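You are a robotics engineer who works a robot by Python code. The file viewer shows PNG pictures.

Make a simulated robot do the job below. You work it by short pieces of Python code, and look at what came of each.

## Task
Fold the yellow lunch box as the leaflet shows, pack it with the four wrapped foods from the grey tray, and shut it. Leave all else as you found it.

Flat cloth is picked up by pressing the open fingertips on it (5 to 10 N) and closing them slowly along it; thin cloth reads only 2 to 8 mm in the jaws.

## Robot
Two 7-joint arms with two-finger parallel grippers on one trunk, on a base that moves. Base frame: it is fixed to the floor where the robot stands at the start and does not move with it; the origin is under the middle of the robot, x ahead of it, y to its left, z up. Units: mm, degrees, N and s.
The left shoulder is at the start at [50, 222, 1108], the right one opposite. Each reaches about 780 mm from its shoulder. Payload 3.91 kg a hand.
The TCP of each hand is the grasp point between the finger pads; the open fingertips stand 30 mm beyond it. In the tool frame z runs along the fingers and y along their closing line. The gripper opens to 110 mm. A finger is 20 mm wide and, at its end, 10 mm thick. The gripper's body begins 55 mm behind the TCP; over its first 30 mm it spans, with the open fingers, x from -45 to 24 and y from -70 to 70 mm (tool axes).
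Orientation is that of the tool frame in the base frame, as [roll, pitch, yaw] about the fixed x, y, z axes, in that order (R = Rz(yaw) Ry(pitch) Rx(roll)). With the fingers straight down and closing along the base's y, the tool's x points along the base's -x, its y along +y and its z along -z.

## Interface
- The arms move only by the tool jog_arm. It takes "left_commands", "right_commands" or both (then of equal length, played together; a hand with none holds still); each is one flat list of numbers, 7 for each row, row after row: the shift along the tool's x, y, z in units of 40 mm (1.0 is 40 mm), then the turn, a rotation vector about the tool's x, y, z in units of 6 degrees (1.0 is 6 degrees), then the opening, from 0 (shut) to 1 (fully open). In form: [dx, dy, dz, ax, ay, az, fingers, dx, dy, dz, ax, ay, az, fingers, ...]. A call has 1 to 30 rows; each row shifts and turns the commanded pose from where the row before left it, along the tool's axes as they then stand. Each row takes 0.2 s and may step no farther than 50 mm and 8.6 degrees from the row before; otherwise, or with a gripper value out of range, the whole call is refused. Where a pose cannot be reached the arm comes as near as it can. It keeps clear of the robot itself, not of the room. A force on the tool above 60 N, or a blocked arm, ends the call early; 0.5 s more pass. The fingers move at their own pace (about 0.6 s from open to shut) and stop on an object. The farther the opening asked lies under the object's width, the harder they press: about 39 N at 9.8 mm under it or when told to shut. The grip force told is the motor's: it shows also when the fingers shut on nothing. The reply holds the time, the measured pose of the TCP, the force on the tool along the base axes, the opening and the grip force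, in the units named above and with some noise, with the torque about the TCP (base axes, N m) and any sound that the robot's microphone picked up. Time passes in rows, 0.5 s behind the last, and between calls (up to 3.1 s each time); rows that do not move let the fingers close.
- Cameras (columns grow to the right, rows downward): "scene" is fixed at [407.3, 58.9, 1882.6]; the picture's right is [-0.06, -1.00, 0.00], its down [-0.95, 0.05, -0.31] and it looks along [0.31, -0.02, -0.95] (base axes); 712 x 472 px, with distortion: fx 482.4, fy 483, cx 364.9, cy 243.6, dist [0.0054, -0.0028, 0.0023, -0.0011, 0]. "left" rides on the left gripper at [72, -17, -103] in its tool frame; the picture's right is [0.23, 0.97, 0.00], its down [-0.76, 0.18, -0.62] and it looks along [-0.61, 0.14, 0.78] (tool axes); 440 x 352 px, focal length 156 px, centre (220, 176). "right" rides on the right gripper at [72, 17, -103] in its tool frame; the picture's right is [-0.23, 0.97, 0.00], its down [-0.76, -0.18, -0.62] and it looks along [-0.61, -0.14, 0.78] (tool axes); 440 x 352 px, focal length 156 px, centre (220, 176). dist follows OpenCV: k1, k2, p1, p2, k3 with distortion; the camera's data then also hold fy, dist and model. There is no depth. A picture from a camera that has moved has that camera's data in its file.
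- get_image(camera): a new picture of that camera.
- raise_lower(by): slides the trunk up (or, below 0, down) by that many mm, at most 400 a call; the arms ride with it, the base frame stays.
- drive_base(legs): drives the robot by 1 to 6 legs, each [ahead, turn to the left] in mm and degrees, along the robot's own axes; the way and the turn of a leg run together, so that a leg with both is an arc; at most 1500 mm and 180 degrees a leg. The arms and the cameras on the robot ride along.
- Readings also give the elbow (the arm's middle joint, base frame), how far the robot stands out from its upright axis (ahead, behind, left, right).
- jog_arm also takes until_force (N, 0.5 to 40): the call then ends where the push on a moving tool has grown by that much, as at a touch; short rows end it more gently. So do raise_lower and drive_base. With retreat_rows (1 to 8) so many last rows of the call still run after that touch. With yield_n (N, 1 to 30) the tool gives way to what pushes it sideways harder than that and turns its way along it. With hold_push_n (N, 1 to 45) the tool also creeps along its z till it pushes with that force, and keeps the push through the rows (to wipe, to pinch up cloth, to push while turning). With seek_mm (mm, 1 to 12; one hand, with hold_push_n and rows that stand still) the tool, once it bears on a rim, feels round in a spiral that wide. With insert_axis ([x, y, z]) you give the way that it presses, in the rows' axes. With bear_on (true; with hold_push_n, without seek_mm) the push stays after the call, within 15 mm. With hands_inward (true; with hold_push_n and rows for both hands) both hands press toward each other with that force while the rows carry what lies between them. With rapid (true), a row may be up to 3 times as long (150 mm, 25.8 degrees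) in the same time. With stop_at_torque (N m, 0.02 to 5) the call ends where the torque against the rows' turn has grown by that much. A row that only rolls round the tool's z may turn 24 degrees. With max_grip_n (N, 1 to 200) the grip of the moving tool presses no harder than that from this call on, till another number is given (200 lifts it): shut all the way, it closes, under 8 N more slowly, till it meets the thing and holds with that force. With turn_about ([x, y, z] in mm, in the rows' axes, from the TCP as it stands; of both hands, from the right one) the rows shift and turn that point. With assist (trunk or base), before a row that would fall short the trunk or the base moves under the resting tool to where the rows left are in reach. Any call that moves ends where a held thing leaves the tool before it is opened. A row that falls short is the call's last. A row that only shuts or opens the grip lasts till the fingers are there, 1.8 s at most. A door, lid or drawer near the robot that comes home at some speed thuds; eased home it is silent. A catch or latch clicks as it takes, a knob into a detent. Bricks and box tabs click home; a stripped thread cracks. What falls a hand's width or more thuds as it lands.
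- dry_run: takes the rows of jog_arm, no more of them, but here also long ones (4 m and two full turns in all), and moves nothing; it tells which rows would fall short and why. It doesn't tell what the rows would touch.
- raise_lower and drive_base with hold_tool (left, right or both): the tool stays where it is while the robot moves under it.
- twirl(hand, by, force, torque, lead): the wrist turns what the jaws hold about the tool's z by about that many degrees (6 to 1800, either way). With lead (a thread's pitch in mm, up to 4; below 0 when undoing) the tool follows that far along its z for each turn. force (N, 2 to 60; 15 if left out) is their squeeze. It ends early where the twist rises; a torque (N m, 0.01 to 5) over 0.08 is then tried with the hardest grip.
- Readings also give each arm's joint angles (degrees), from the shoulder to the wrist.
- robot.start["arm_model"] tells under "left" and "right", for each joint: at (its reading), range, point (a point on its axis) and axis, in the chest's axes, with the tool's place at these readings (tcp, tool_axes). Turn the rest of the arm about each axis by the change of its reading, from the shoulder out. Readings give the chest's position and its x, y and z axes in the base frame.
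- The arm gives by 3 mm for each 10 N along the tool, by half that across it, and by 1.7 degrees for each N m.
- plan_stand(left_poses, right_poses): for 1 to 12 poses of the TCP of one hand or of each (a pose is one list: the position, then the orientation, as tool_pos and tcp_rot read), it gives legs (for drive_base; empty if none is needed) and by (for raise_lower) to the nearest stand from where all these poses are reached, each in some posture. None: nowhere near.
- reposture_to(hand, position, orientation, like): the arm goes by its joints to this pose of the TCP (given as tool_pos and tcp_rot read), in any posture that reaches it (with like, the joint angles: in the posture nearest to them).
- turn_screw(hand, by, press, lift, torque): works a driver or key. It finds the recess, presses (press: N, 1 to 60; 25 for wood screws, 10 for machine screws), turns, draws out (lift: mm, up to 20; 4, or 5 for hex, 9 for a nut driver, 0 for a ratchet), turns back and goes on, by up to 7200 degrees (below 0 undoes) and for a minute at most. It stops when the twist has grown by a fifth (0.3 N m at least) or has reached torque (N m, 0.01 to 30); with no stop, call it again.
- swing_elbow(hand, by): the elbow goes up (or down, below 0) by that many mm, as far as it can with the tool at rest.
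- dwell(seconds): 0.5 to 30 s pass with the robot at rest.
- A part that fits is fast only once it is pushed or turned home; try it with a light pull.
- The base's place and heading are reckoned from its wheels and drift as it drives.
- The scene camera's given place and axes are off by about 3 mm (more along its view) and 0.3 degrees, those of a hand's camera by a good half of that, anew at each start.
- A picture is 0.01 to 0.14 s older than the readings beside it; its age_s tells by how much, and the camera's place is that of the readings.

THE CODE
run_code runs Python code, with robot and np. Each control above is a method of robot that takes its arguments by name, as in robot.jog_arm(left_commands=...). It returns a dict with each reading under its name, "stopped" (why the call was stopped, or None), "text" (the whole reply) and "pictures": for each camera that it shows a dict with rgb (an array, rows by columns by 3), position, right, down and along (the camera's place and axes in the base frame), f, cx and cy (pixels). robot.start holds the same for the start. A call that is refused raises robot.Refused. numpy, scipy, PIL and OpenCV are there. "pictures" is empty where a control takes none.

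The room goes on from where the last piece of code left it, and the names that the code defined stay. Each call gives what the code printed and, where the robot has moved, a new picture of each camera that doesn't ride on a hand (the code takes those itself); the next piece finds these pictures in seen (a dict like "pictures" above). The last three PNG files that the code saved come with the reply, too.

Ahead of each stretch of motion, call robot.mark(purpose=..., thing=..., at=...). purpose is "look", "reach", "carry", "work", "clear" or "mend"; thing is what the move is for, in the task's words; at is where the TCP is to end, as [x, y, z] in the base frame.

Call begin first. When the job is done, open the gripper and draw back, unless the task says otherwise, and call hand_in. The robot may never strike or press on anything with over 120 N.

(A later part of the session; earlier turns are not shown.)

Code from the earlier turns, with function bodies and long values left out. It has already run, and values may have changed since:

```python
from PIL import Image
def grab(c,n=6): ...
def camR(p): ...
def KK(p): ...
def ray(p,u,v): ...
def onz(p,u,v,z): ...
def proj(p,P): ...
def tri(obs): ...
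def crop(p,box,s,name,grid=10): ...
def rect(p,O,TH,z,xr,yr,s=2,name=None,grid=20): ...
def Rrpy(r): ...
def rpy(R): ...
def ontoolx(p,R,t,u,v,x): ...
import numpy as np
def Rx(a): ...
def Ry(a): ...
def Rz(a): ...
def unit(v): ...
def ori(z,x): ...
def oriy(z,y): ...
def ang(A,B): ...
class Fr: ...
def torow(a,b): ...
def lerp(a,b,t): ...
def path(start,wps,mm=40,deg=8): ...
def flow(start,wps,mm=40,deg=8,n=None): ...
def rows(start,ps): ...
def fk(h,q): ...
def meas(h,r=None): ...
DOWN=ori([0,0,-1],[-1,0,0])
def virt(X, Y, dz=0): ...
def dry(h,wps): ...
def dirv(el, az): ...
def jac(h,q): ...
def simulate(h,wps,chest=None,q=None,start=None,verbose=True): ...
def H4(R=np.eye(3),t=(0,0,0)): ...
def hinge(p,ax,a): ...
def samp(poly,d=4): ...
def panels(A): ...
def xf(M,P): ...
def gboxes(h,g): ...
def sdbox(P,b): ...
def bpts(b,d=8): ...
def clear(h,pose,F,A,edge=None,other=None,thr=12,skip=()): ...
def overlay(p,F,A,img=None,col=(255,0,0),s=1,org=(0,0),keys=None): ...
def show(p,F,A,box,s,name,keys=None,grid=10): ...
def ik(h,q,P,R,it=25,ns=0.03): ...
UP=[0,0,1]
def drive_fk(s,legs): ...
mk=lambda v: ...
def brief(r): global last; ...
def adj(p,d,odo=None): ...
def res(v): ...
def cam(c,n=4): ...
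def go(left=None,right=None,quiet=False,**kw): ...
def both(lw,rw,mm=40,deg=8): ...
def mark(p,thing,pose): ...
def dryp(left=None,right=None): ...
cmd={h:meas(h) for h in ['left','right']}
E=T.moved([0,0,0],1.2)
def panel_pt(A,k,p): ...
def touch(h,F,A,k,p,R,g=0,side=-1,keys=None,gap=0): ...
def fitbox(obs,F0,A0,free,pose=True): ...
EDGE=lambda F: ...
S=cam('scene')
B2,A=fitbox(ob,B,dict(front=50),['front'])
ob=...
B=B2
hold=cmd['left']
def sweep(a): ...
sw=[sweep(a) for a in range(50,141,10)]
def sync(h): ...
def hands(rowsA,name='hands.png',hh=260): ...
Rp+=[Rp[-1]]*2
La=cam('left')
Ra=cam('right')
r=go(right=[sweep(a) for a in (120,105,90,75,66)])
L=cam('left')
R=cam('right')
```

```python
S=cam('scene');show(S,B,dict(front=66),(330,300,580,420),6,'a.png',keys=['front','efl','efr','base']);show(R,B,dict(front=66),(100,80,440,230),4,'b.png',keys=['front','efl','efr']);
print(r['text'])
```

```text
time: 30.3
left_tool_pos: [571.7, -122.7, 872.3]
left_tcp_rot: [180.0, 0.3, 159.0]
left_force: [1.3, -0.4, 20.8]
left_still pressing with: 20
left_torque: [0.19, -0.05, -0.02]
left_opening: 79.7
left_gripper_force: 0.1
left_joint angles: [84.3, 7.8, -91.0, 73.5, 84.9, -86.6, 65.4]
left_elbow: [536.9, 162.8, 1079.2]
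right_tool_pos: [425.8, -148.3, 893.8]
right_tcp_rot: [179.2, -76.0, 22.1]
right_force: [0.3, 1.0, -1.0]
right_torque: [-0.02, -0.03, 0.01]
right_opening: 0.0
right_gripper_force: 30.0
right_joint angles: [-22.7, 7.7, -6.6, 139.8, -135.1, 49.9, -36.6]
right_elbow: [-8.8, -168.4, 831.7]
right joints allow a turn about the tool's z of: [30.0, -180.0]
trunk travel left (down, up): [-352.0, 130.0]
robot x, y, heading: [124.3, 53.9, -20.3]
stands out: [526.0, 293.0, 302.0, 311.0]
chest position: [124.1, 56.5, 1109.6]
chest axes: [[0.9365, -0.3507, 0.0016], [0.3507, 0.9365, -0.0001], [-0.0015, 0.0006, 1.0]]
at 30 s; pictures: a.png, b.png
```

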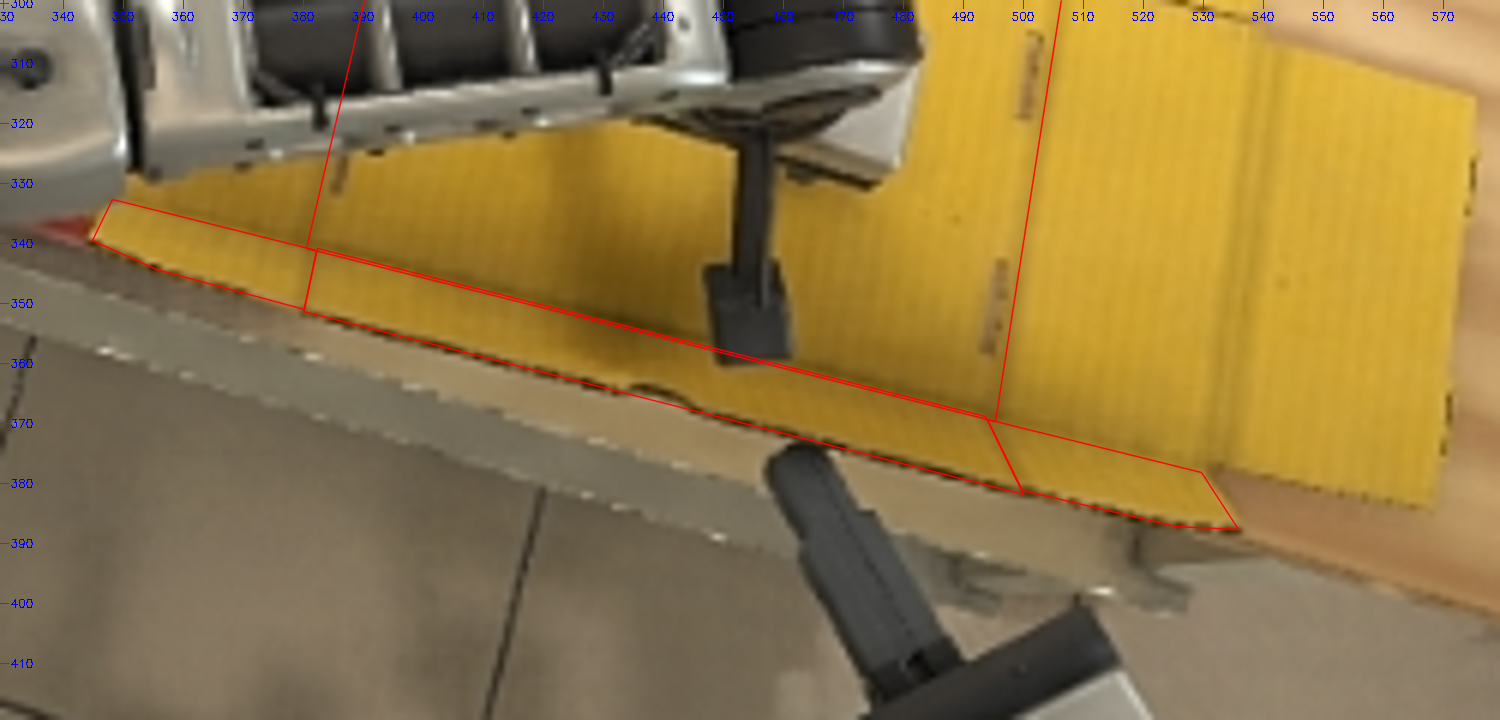

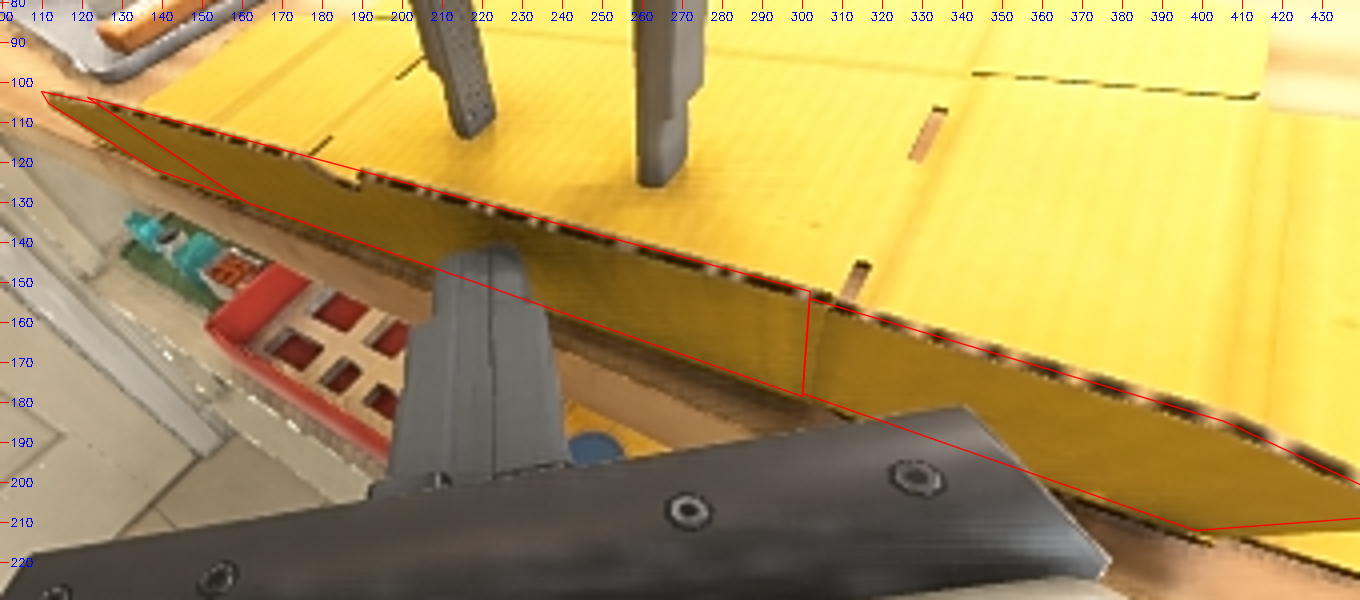

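```python
r1=robot.dwell(seconds=1.5);print(B.R.T@np.array(r1['right_force']),B.R.T@np.array(r1['right_torque']))
tg=B.pose([-160,-100,50],ori(dirv(14,52),UP),0)
mark('clear','front wall of the lunch box',tg)
r=go(right=path(cmd['right'],[tg],mm=25)+[tg]*3)
S=cam('scene');R=cam('right');show(S,B,dict(front=60),(330,300,580,420),6,'a.png',keys=['front','efl','efr','base']);show(R,B,dict(front=60),(100,50,440,230),4,'b.png',keys=['front','efl','efr']);
```

```text
[ 0.13  0.25 -1.2 ] [0.   0.03 0.04]
t 33.0 stopped None
  left tip [-1.7  1.5 -0.5] err [ 0.4 -0.4  0. ] 0.3 F [ 1.3  0.3 21.2] T [ 0.22  0.03 -0.02] open 79.7 0.1 q [ 84   8 -91  74  85 -87  65]
  right tip [-158.7  -99.1   49.8] err [ 1.2  1.  -0.2] 0.4 F [ 0.1  0.1 -0.7] T [-0.04 -0.04  0.01] open 0.0 30.4 q [-30  26  10 140 -98  52 -52]
  >> right joints allow a turn about the tool's z of: [230.0, -120.0]
at 33 s; pictures: scene, a.png, b.png
```

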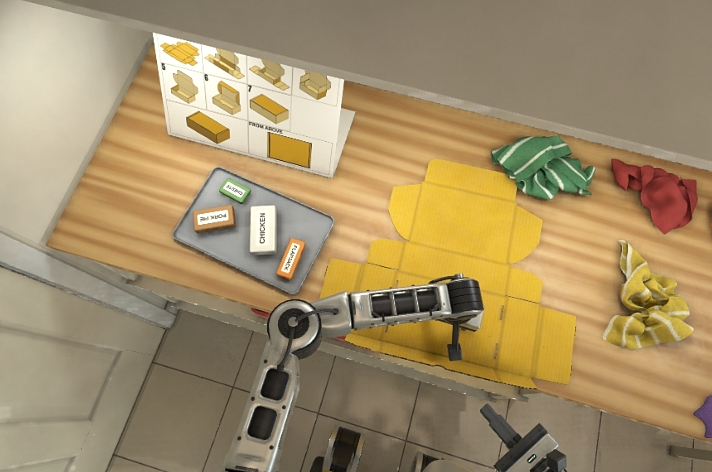

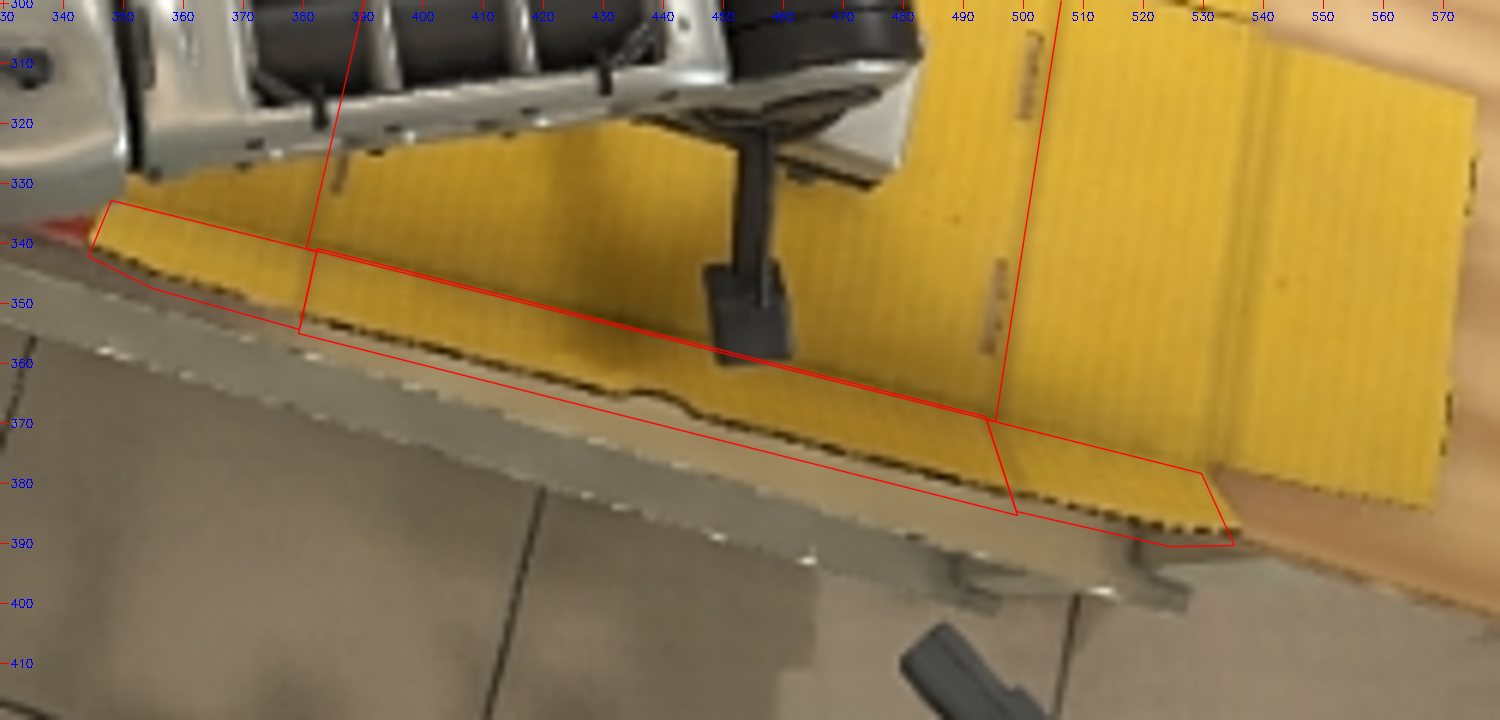

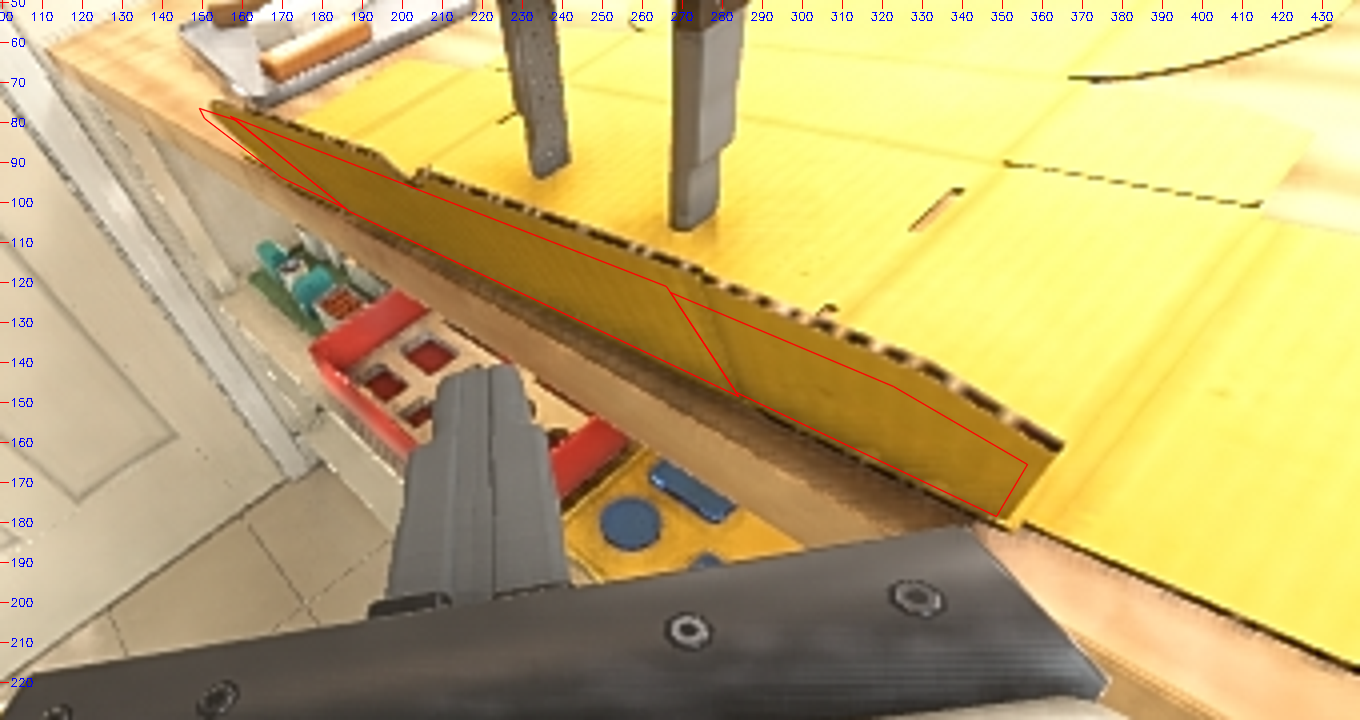

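```python
def sweep(a):
    t=np.clip((a-65)/100,0,1)
    return touch('right',B,dict(front=a),'front',(-134,-72),ori(dirv(14+28*t,54+6*t),UP))
hold=B.pose([32,2,0],DOWN,80)
an=[62,75,88,101,114,127,140,152,162,170]
sw=[sweep(a) for a in an]
for a,p in zip(an,sw): print(a,B.l(p[0]+30*p[1][:,2]),clear('right',p,B,dict(front=a),EDGE(B),hold,thr=10,skip=('front',)))
Rp=path(cmd['right'],sw[:1])+sw[1:]
print(dryp(right=Rp));simulate('right',sw[::3])
```

```text
62 [-115.42  -72.     41.93] [(0.3, 'body', 'efr')]
75 [-105.31  -72.     48.89] [(2.5, 'body', 'efr')]
88 [-91.41 -72.    53.6 ] [(2.3, 'body', 'efr')]
101 [-77.34 -72.    54.71] [(1.8, 'body', 'efr')]
114 [-64.85 -72.    52.91] [(2.5, 'body', 'efr')]
127 [-53.09 -72.    48.34] [(8.7, 'body', 'efr')]
140 [-42.33 -72.    40.86] []
152 [-34.43 -72.    32.33] []
162 [-29.47 -72.    24.56] []
170 [-26.22 -72.    16.43] [(9.0, 'fa', 'base'), (9.0, 'fb', 'base')]
every row is in reach
right 0 [ -16   26   -1  133 -104   51  -46] err 0 0 worst 0 elb [  -6. -353. -262.] wr [ 255. -271. -172.]
right 1 [   1   31   -7  129 -112   62  -30] err 0 0 worst 0 elb [  76. -374. -256.] wr [ 307. -262. -123.]
right 2 [  17   33  -17  121 -114   70  -24] err 0 0 worst 0 elb [ 142. -381. -235.] wr [ 359. -246. -100.]
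right 3 [  24   34  -25  114 -115   73  -23] err 0 0 worst 0 elb [ 170. -383. -221.] wr [ 387. -233. -104.]
at 33 s; pictures: scene
```

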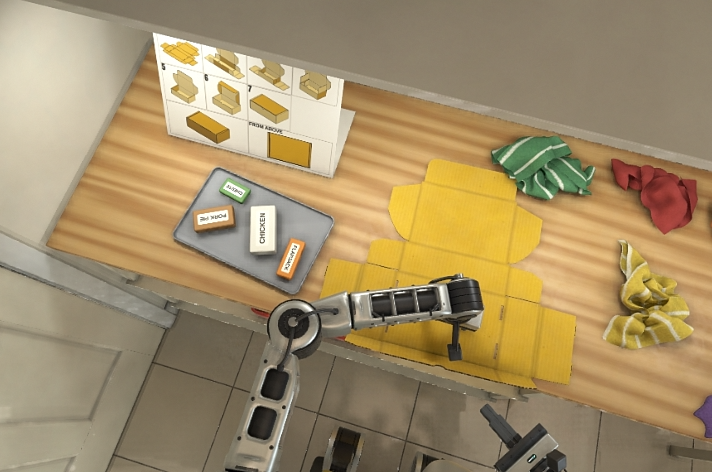

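```python
def sweep(a):
    t=np.clip((a-90)/75,0,1)
    return touch('right',B,dict(front=a),'front',(-134,-74),ori(dirv(16+26*t,42+14*t),UP))
sw=[sweep(a) for a in an]
print([clear('right',p,B,dict(front=a),EDGE(B),hold,thr=8,skip=('front',)) for a,p in zip(an,sw)])
mark('reach','yellow lunch box',hold)
sync('right')
go(path(cmd['left'],[B.pose([0,2,19],DOWN,80),B.pose([32,2,17],DOWN,80)]),path(cmd['right'],[sweep(60)]))
sync('left')
go(path(cmd['left'],[B.pose([32,2,0],DOWN,80)],mm=5)+[hold]*3,hold_push_n=20,bear_on=True,quiet=True)
mark('work','front wall of the lunch box',sw[-1])
r=go(right=sw[1:]+[sw[-1]]*2)
La=cam('left');Ra=cam('right')
for i in range(3):
    r1=robot.dwell(seconds=1.5);print(r1['time'],B.R.T@np.array(r1['right_force']),B.R.T@np.array(r1['right_torque']))
mark('clear','front wall of the lunch box',sweep(60))
r=go(right=[sweep(a) for a in (155,138,120,102,85,70,56)]+[sweep(56)])
L=cam('left');R=cam('right');S=cam('scene')
hands([(La,Ra,B,dict(front=168)),(L,R,B,dict(front=80))])
show(S,B,dict(front=80),(330,300,580,420),6,'a.png',keys=['front','efl','efr','base']);
```

```text
[[], [], [], [], [], [], [], [], [], []]
t 34.3 stopped None
  left tip [30.9  1.3  7. ] err [ -1.   -0.7 -10. ] 0.4 F [-0.3  0.2 -0.6] T [ 0.01 -0.03  0.  ] open 79.8 0.1 q [ 85   4 -90  63  86 -88  62]
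  right tip [-116.1  -74.4   41.8] err [ 0.4 -0.4  1. ] 0.4 F [ 0.8  0.1 -0.5] T [-0.02  0.    0.01] open 0.0 30.0 q [ -22   17   -2  140 -125   51  -35]
  >> left joints allow a turn about the tool's z of: [230.0, -110.0]
  >> right joints allow a turn about the tool's z of: [70.0, -200.0]
t 38.2 stopped None
  left tip [33.6  1.7 -0.6] err [ 2.3 -0.4 -0.2] 0.4 F [ 2.4  0.9 19.3] T [0.22 0.02 0.14] open 79.8 0.1 q [ 84   4 -90  62  84 -87  61]
  right tip [-30.2 -75.1  29.7] err [-4.  -1.4 12.4] 0.9 F [-11.9   0.   20.2] T [ 0.23 -0.    0.1 ] open 0.0 30.0 q [  19   24  -14  118 -123   82  -24]
  >> right joints allow a turn about the tool's z of: [130.0, -160.0]
40.2 [-9.02 -0.64 17.3 ] [-0.    0.01  0.09]
41.7 [-10.05   0.3   17.7 ] [ 0.01 -0.02  0.14]
43.2 [-9.4  -0.13 17.7 ] [-0.02  0.02  0.12]
t 45.6 stopped None
  left tip [33.6  1.6 -0.6] err [ 2.6 -0.5 -0.2] 0.2 F [-0.8  1.9 20.1] T [0.2  0.03 0.21] open 79.8 0.0 q [ 84   4 -90  62  85 -87  61]
  right tip [-118.8  -76.8   39.6] err [ 1.3 -2.8  2. ] 0.2 F [0.4 0.1 0. ] T [0.01 0.04 0.04] open 0.0 30.3 q [ -23   18   -2  140 -124   49  -36]
  >> right joints allow a turn about the tool's z of: [70.0, -190.0]
at 46 s; pictures: scene, hands.png, a.png
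```

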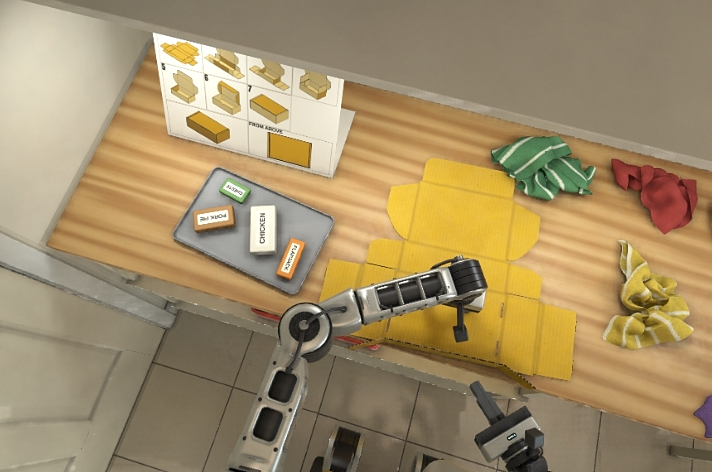

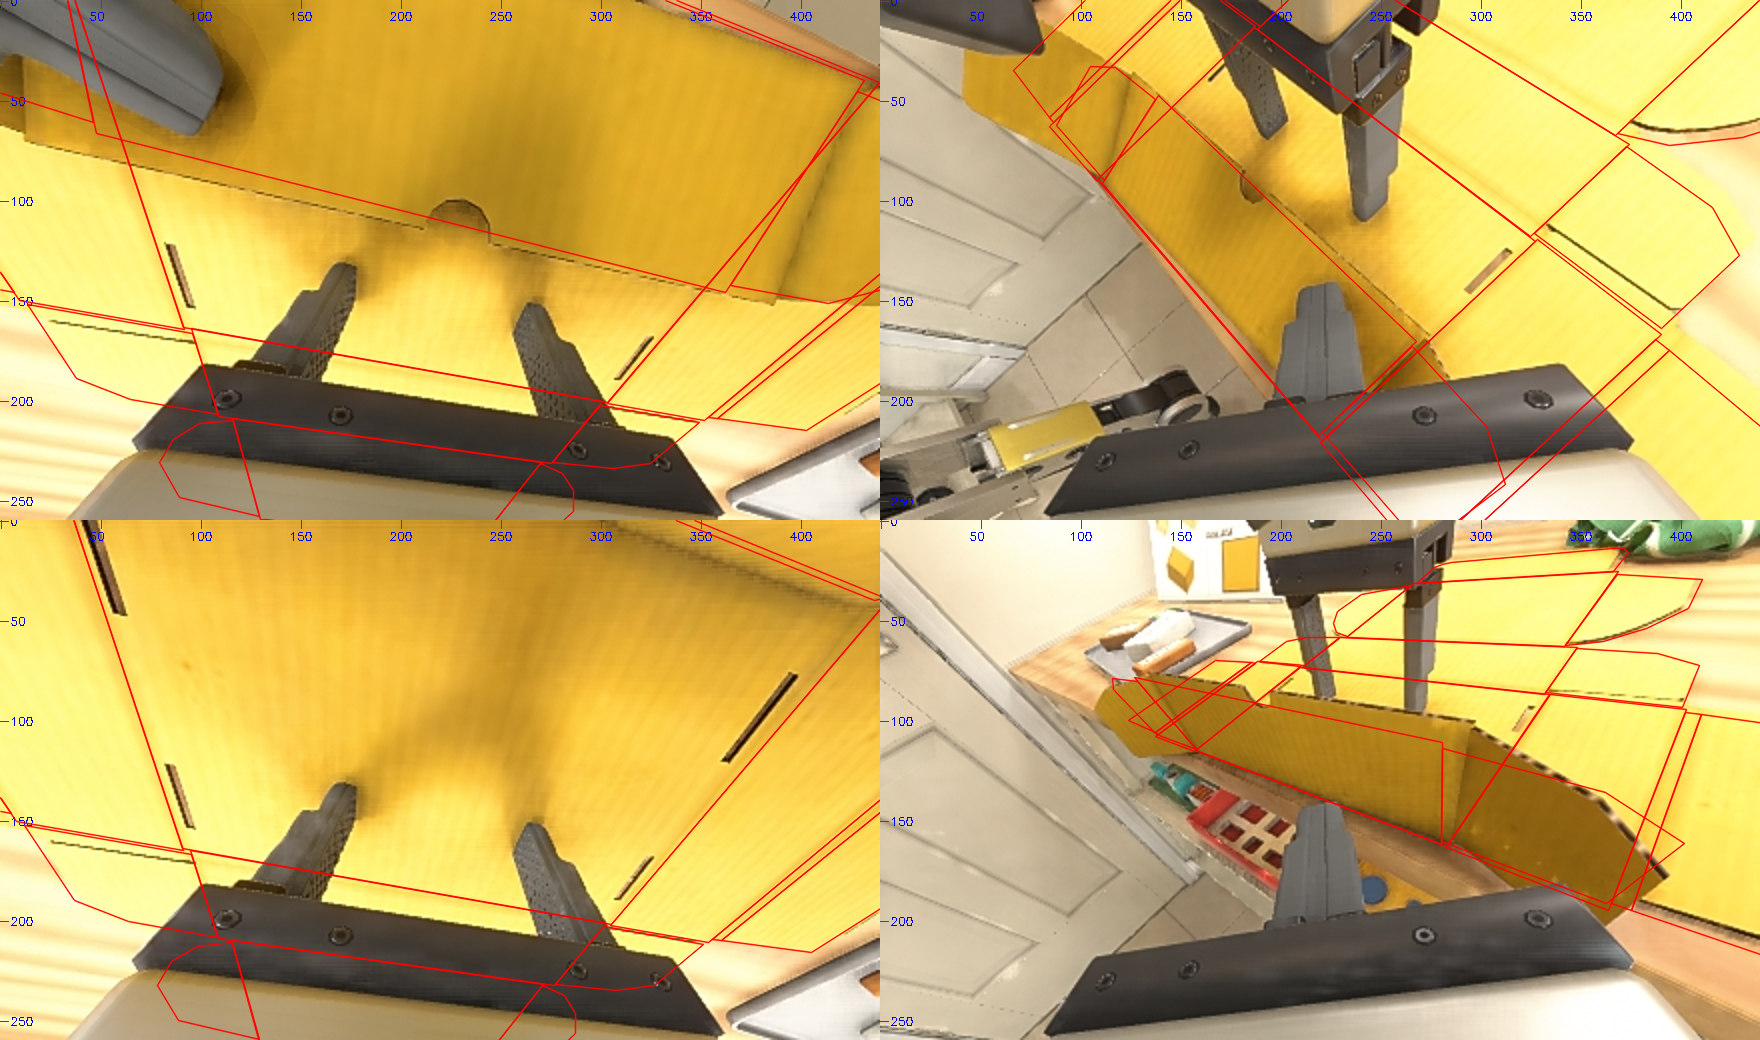

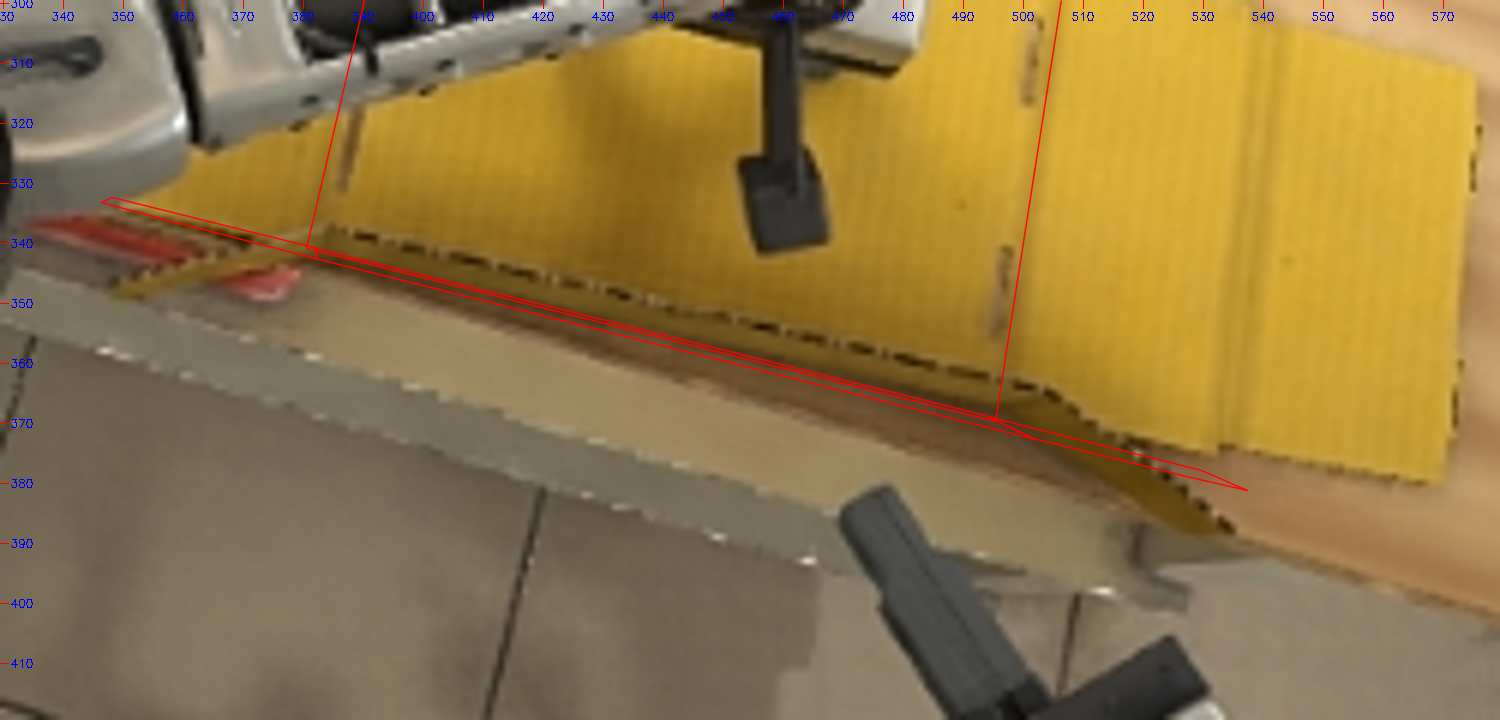

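```python
crop(Ra,(30,0,300,200),5,'b.png');crop(R,(90,60,410,220),5,'c.png');crop(S,(300,140,600,400),5,'a.png');
```

```text
at 46 s; pictures: b.png, c.png, a.png
```

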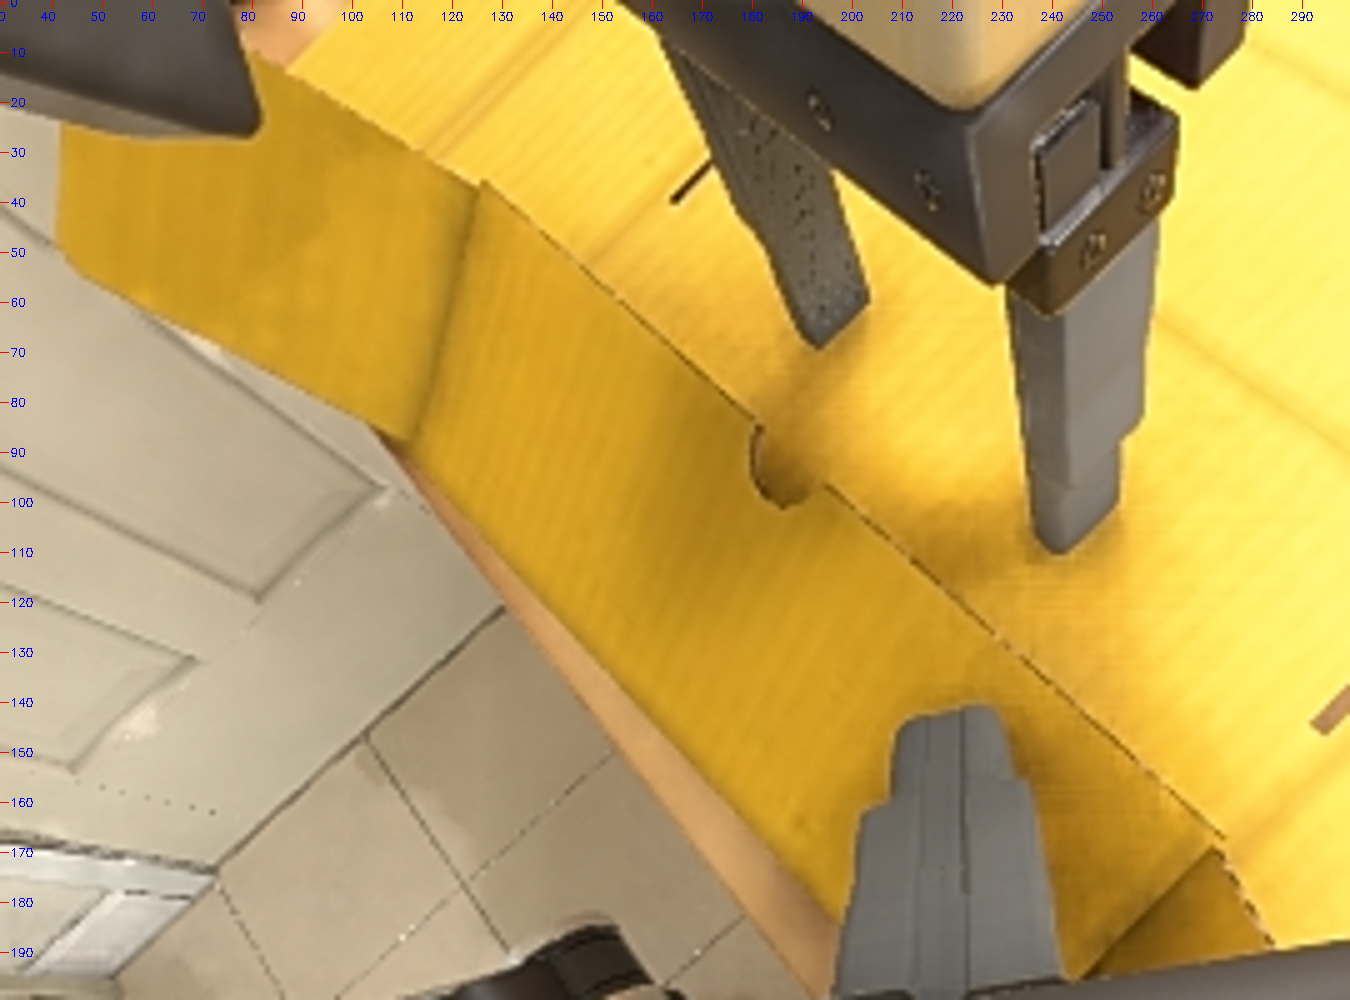

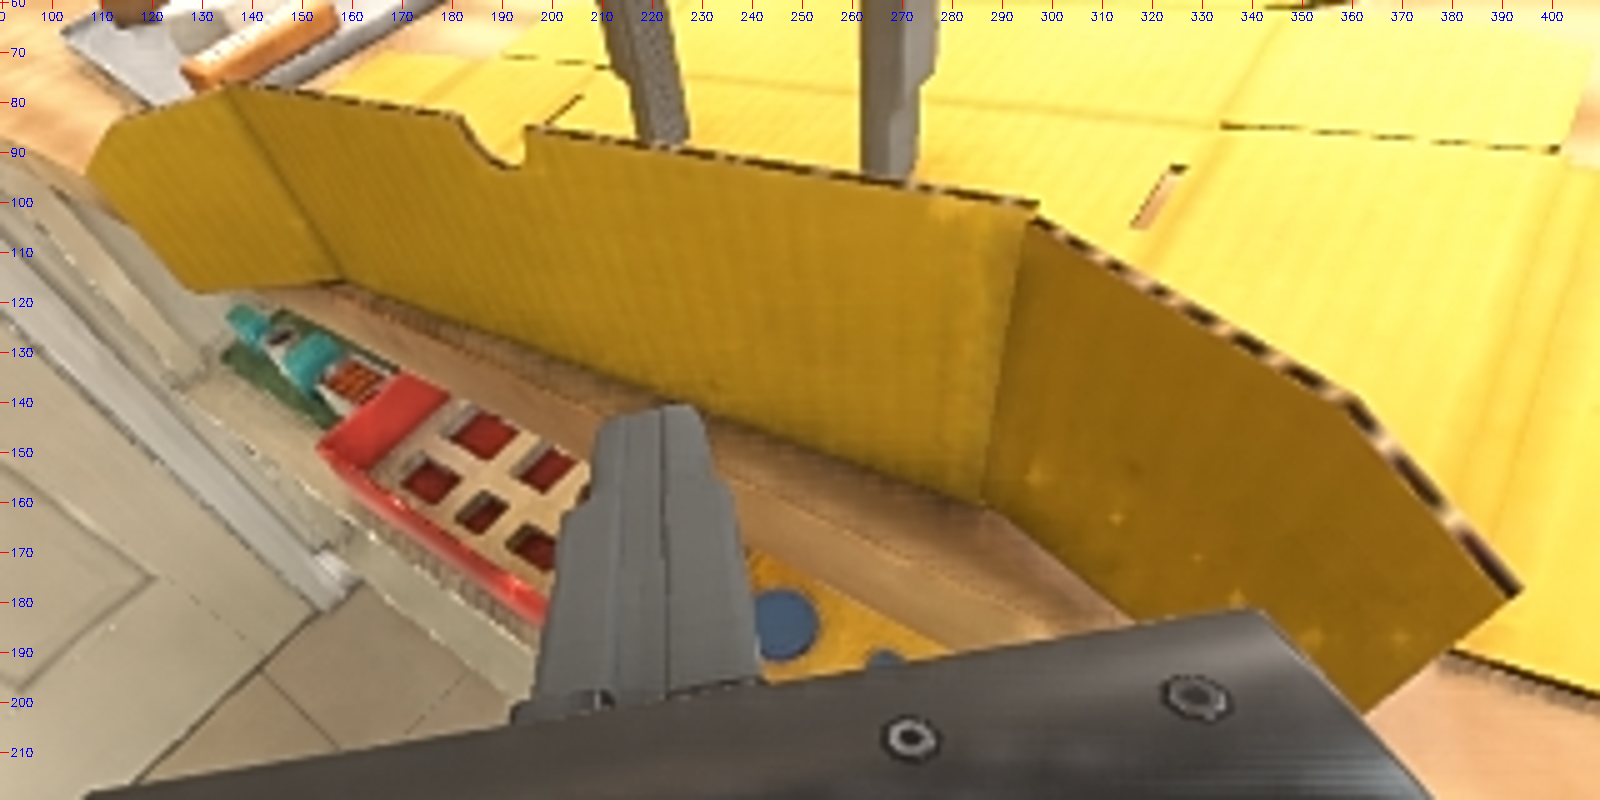

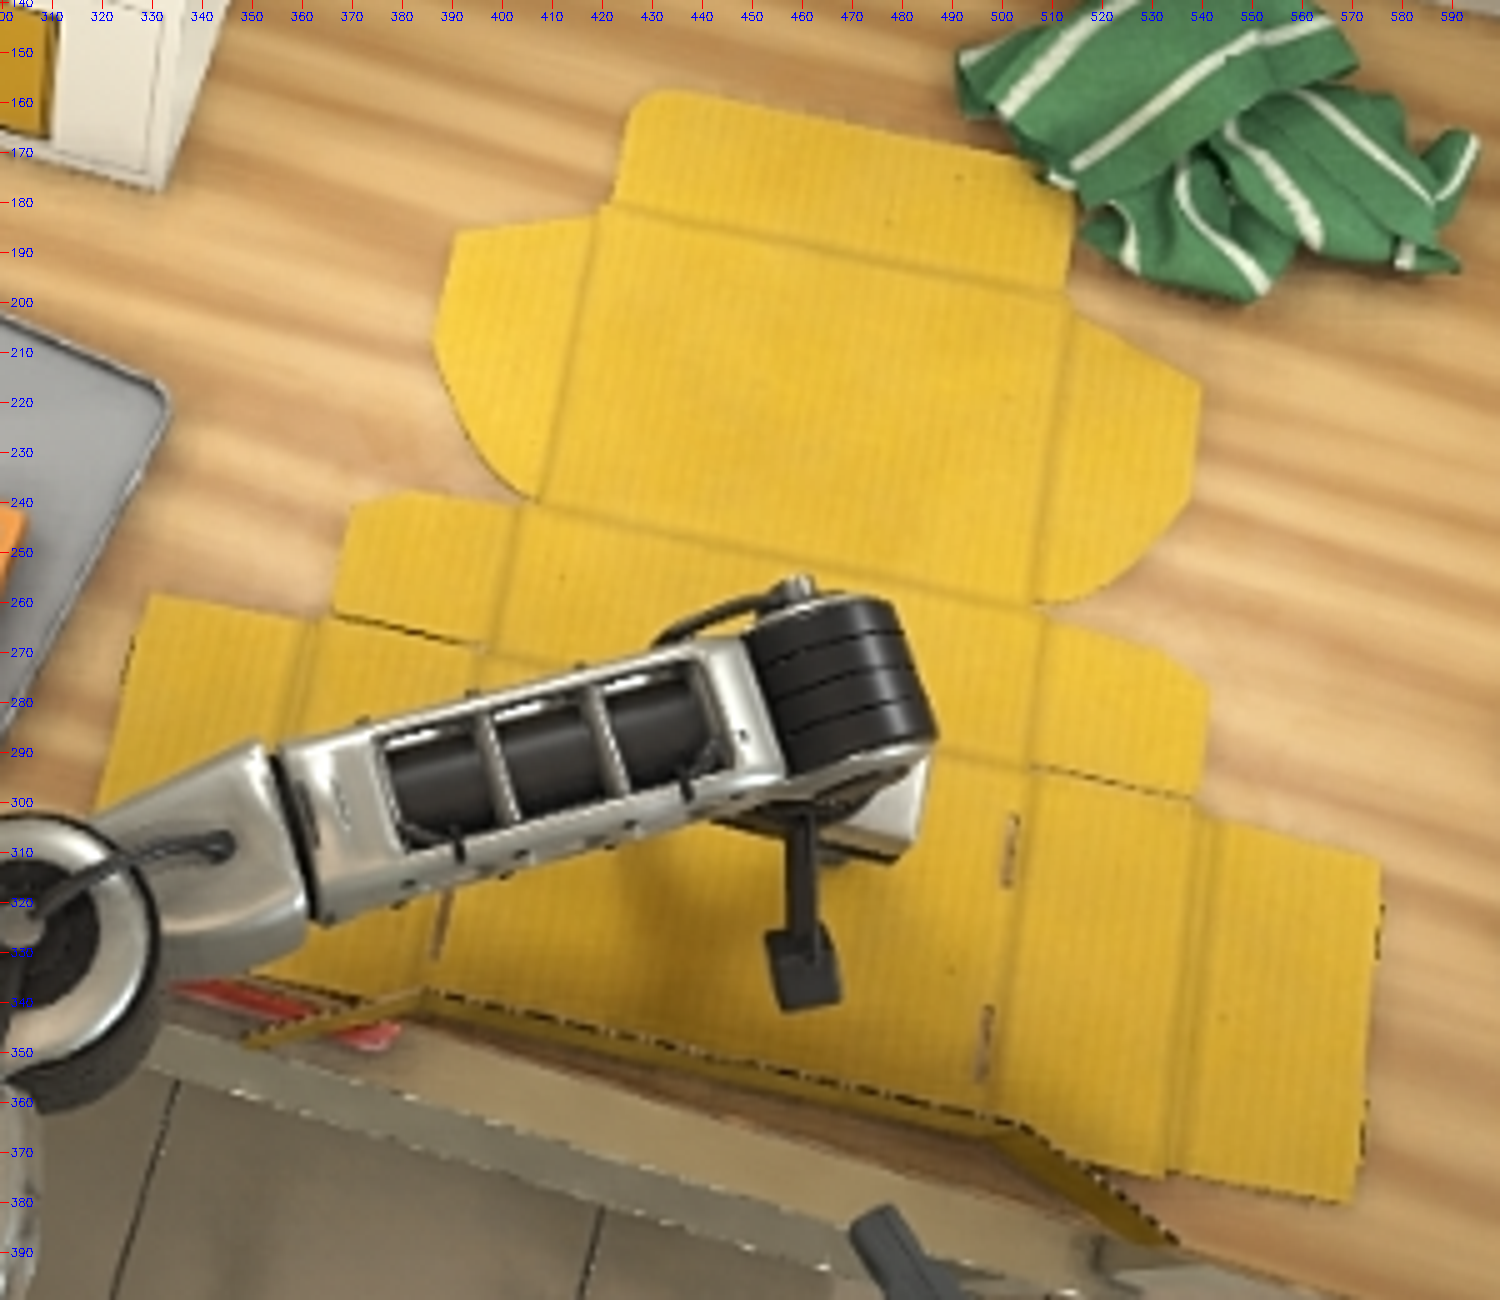

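```python
ob=[(S,'base',(-42.3,-116.5),(496.8,348.5)),(S,'base',(42.3,-116.5),(502,310)),(S,'base',(80,120.5),(397.3,269.3)),(S,'base',(80,-120.5),(506,293)),(S,'base',(72.5,-273),(576,312)),(S,'base',(-72.5,-273),(570.5,380)),(S,'base',(72.5,273),(329.8,258.3)),
(R,'base',(42.3,-116.5),(321,99)),(R,'base',(80,-120.5),(334,85)),
(R,'front',(-152,-119.5),(297,100.3)),(R,'front',(-152,119.5),(134,76.5)),(R,'front',(-79,-119.5),(286.5,160.5)),(R,'front',(-79,119.5),(158,116)),(S,'front',(-152,-119.5),(503.5,364.3)),(S,'front',(-152,119.5),(384,338)),
(R,'efr',(-133,-194),(394,178)),(R,'efr',(-146,-170),(360,139.5)),(S,'efr',(-133,-194),(535.5,388.5)),(R,'efl',(-133,194),(106.5,95)),(R,'efl',(-82,194),(129,118)),(S,'efl',(-133,194),(347.5,348))]
B2,A=fitbox(ob,B,dict(front=90,efr=-30,efl=-30),['front','efr','efl']);print(E.l(B2.o),B2.th-E.th)
ob=[(Ra,'base',(42.3,-116.5),(304,135.5)),(Ra,'front',(-152,-119.5),(274.5,167.5)),(Ra,'front',(-152,119.5),(126.5,35.5)),(Ra,'front',(-79,119.5),(112,88.5)),(Ra,'efl',(-82,194),(43,53)),(Ra,'efl',(-146,170),(79,9)),(La,'front',(-152,-119.5),(11.5,71)),(La,'front',(-152,119.5),(387,152)),(La,'base',(42.3,-116.5),(90,137)),(La,'base',(42.3,116.5),(317,178))]
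_=fitbox(ob,B2,dict(front=150,efl=-30),['front','efl'])
```

```text
fit [  3.2  -1.5   1.4  87.2 -22.2 -26.1] res [-0.1  0.4 -0.2 -0.   0.7  1.3 -0.2  0.7 -0.4  0.1 -0.5  0.2  0.8  1.2  0.6 -0.9 -0.1 -0.8 -1.9 -1.6 -1.6 -1.9 -0.8 -1.6  2.  -0.4  1.7  1.   1.   0.4 -0.7
  0.2  1.4  0.5  0.4 -0.4 -0.1 -1.2 -1.1  0.   1.   0.1]
[-12.94   0.51   0.  ] 3.6174443934930594
fit [  1.4  -0.2   0.  151.7 -43.8] res [-1.  -0.3 -1.6 -0.3 -0.7  0.6  0.7  3.5  2.8  0.8 -4.1 -1.   1.2 -1.3 -2.5 -0.8 -0.1  2.1 -1.7  1.3]
at 46 s; pictures: none, as the robot has not moved
```

```python
B=B2;A=dict(front=87,efr=-22,efl=-26)
Bn=Fr(E.w([-70,0,0]),E.th)
Rt=Ry(8)@DOWN
offL=np.array([0,0,10.5])
cmdL0=(cmd['left'][0]-offL,cmd['left'][1],cmd['left'][2])
lw=[B.pose([28,1,9],DOWN,80),B.pose([-55,0,8],Rt,80),Fr(B.o,E.th).pose([-67,0,5],Rt,80),Bn.pose([-67,0,5],Rt,80)]
Lp=path(cmdL0,lw[:2],mm=30)+path(lw[1],lw[2:],mm=14)
rw=[B.pose([-150,-135,100],ori(dirv(22,58),UP),0),B.pose([-90,-235,130],ori(dirv(28,78),UP),0),Bn.pose([60,-250,115],ori(dirv(26,88),UP),0),Bn.pose([146,-222,62],ori(dirv(20,93),UP),0)]
Rp=flow(cmd['right'],rw,mm=38)
print(len(Lp),len(Rp))
for p in Rp: print(B.l(p[0]+30*p[1][:,2]),clear('right',p,B,A,EDGE(B),thr=25),clear('right',p,Bn,A,EDGE(Bn),thr=25))
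print(clear('left',lw[-1],Bn,A))
def tipL(a,g=80): return Bn.pose(xf(hinge([-35,0,-2],[0,-1,0],a),[[-67,0,1.2]])[0],Ry(8-a*.6)@DOWN,g)
for a in (10,20,25): print(a,clear('left',tipL(a),Bn,dict(A,edge=-35,tip=a),-35),clear('right',rw[-1],Bn,dict(A,edge=-35,tip=a),-35,thr=20))
ins=[Bn.pose([146,-215,30],ori(dirv(17,93),UP),0),Bn.pose([146,-120,30],ori(dirv(17,93),UP),0)]
for p in ins: print(clear('right',p,Bn,dict(A,edge=-35,tip=22),-35,thr=20))
print(dryp(right=Rp+ins));simulate('right',rw+ins)
```

```text
10 11
[-134.52  -94.57   61.79] [] [(-6.2, 'fa2', 'efr'), (-5.7, 'fb', 'front'), (-3.9, 'fa', 'efr'), (-3.2, 'fa', 'front'), (0.7, 'body', 'efr'), (0.9, 'fb', 'efr'), (2.8, 'fb2', 'efr'), (4.2, 'fa2', 'front'), (4.6, 'fb2', 'front')]
[-144.26 -120.06   85.98] [] [(7.5, 'fb', 'efr'), (9.3, 'fa', 'efr'), (9.3, 'fb', 'front'), (11.9, 'fa', 'front'), (19.4, 'fa2', 'efr'), (19.4, 'fb2', 'efr')]
[-142.46 -147.28  103.74] [] []
[-124.62 -176.67  112.61] [] []
[-106.88 -206.37  121.5 ] [] []
[ -88.39 -235.31  129.69] [] []
[ -53.24 -242.2   122.85] [] []
[ -18.11 -249.16  116.02] [] []
[  13.28 -243.43   99.17] [] []
[  44.01 -235.52   80.58] [] []
[  74.72 -227.68   62.  ] [] []
[(1.8, 'fa', 'front'), (1.8, 'fb', 'front'), (3.8, 'fa', 'base'), (3.8, 'fb', 'base'), (7.0, 'fa2', 'front'), (7.0, 'fb2', 'front')]
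10 [(-0.5, 'fa', 'base'), (-0.5, 'fb', 'base'), (1.6, 'fa', 'front'), (1.6, 'fb', 'front'), (8.9, 'fa2', 'front'), (8.9, 'fb2', 'front')] []
20 [(-1.1, 'fa', 'base'), (-1.1, 'fb', 'base'), (1.6, 'fa', 'front'), (1.6, 'fb', 'front'), (10.9, 'fa2', 'front'), (10.9, 'fb2', 'front')] []
25 [(-1.4, 'fa', 'base'), (-1.4, 'fb', 'base'), (1.8, 'fa', 'front'), (1.8, 'fb', 'front'), (11.9, 'fa2', 'front'), (11.9, 'fb2', 'front')] []
[(13.8, 'body', 'table'), (19.7, 'body2', 'table')]
[(5.3, 'body', 'ebr'), (8.5, 'fb2', 'ebr'), (12.3, 'body', 'ir'), (13.3, 'body', 'rr'), (13.4, 'body2', 'ir'), (13.8, 'body', 'table'), (14.3, 'body', 'sr'), (18.4, 'fa2', 'ebr'), (18.5, 'fb', 'ebr'), (19.7, 'body2', 'table')]
right hand would fall short: row 11, 12, 13 (row 11: the arm is stretched; short by 16.0 mm and 1.0 degrees; another posture of the arm reaches the last pose; with assist the robot looks for a place from which the rows are in reach)
right 0 [-16  41  19 137 -86  65 -39] err 0 0 worst 0 elb [   8. -423. -217.] wr [ 252. -343.  -86.]
right 1 [ 20  60  -2  99 -59  86 -62] err 0 0 worst 0 elb [ 119. -479. -135.] wr [ 388. -451.  -35.]
right 2 [ 47  50 -25  69 -61  96 -76] err 0 0 worst 0 elb [ 207. -444. -122.] wr [ 488. -465.  -57.]
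right 3 [  74   24  -41   12  -69  107 -110] err 32 7 worst 32 elb [ 322. -329.  -60.] wr [ 593. -420. -104.]
right 4 [  71   23  -41   12  -67  105 -113] err 42 8 worst 42 elb [ 319. -324.  -78.] wr [ 588. -410. -139.]
right 5 [  63   20  -42   24  -62   94 -101] err 0 0 worst 25 elb [ 310. -313. -114.] wr [ 591. -347. -174.]
at 46 s; pictures: scene
```

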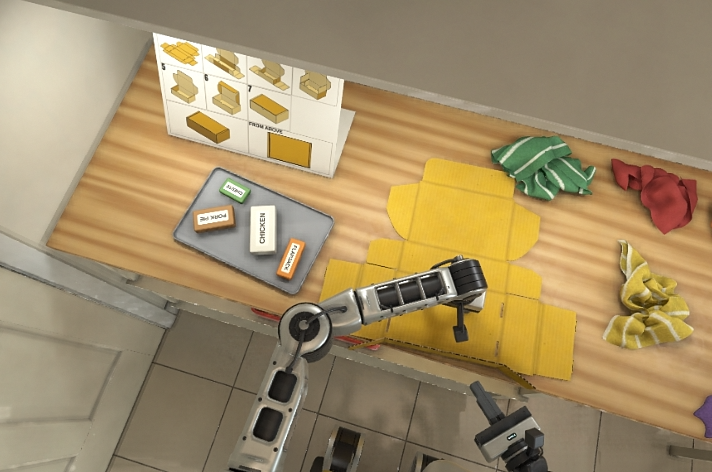

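```python
rw=[B.pose([-150,-135,100],ori(dirv(22,58),UP),0),B.pose([-90,-235,125],ori(dirv(24,80),UP),0),Bn.pose([88,-225,85],ori(dirv(18,96),UP),0)]
Rp=flow(cmd['right'],rw,mm=34)
print(len(Rp),dryp(right=Rp))
cmd['left']=cmdL0
mark('work','yellow lunch box',lw[-1])
r=go(Lp,Rp)
L=cam('left');R=cam('right');S=cam('scene')
hands([(L,R,Bn,A)]);show(S,Bn,A,(300,140,620,440),4,'a.png');
```

```text
11 every row is in reach
t 48.9 stopped None
  left tip [-121.6    8.8    5.3] err [2.3 1.5 0.3] 0.5 F [0.3 0.2 0. ] T [-0.01 -0.    0.03] open 79.8 0.1 q [ 81  13 -88  96  90 -92  83]
  right tip [  14.2 -229.8   84. ] err [-2.5 -2.8 -1.2] 0.6 F [-0.2  1.1  0.5] T [ 0.06  0.01 -0.03] open 0.0 30.0 q [ 53  34 -20  46 -70 109 -88]
  >> left joints allow a turn about the tool's z of: [250.0, -90.0]
  >> right joints allow a turn about the tool's z of: [270.0, -80.0]
at 49 s; pictures: scene, hands.png, a.png
```

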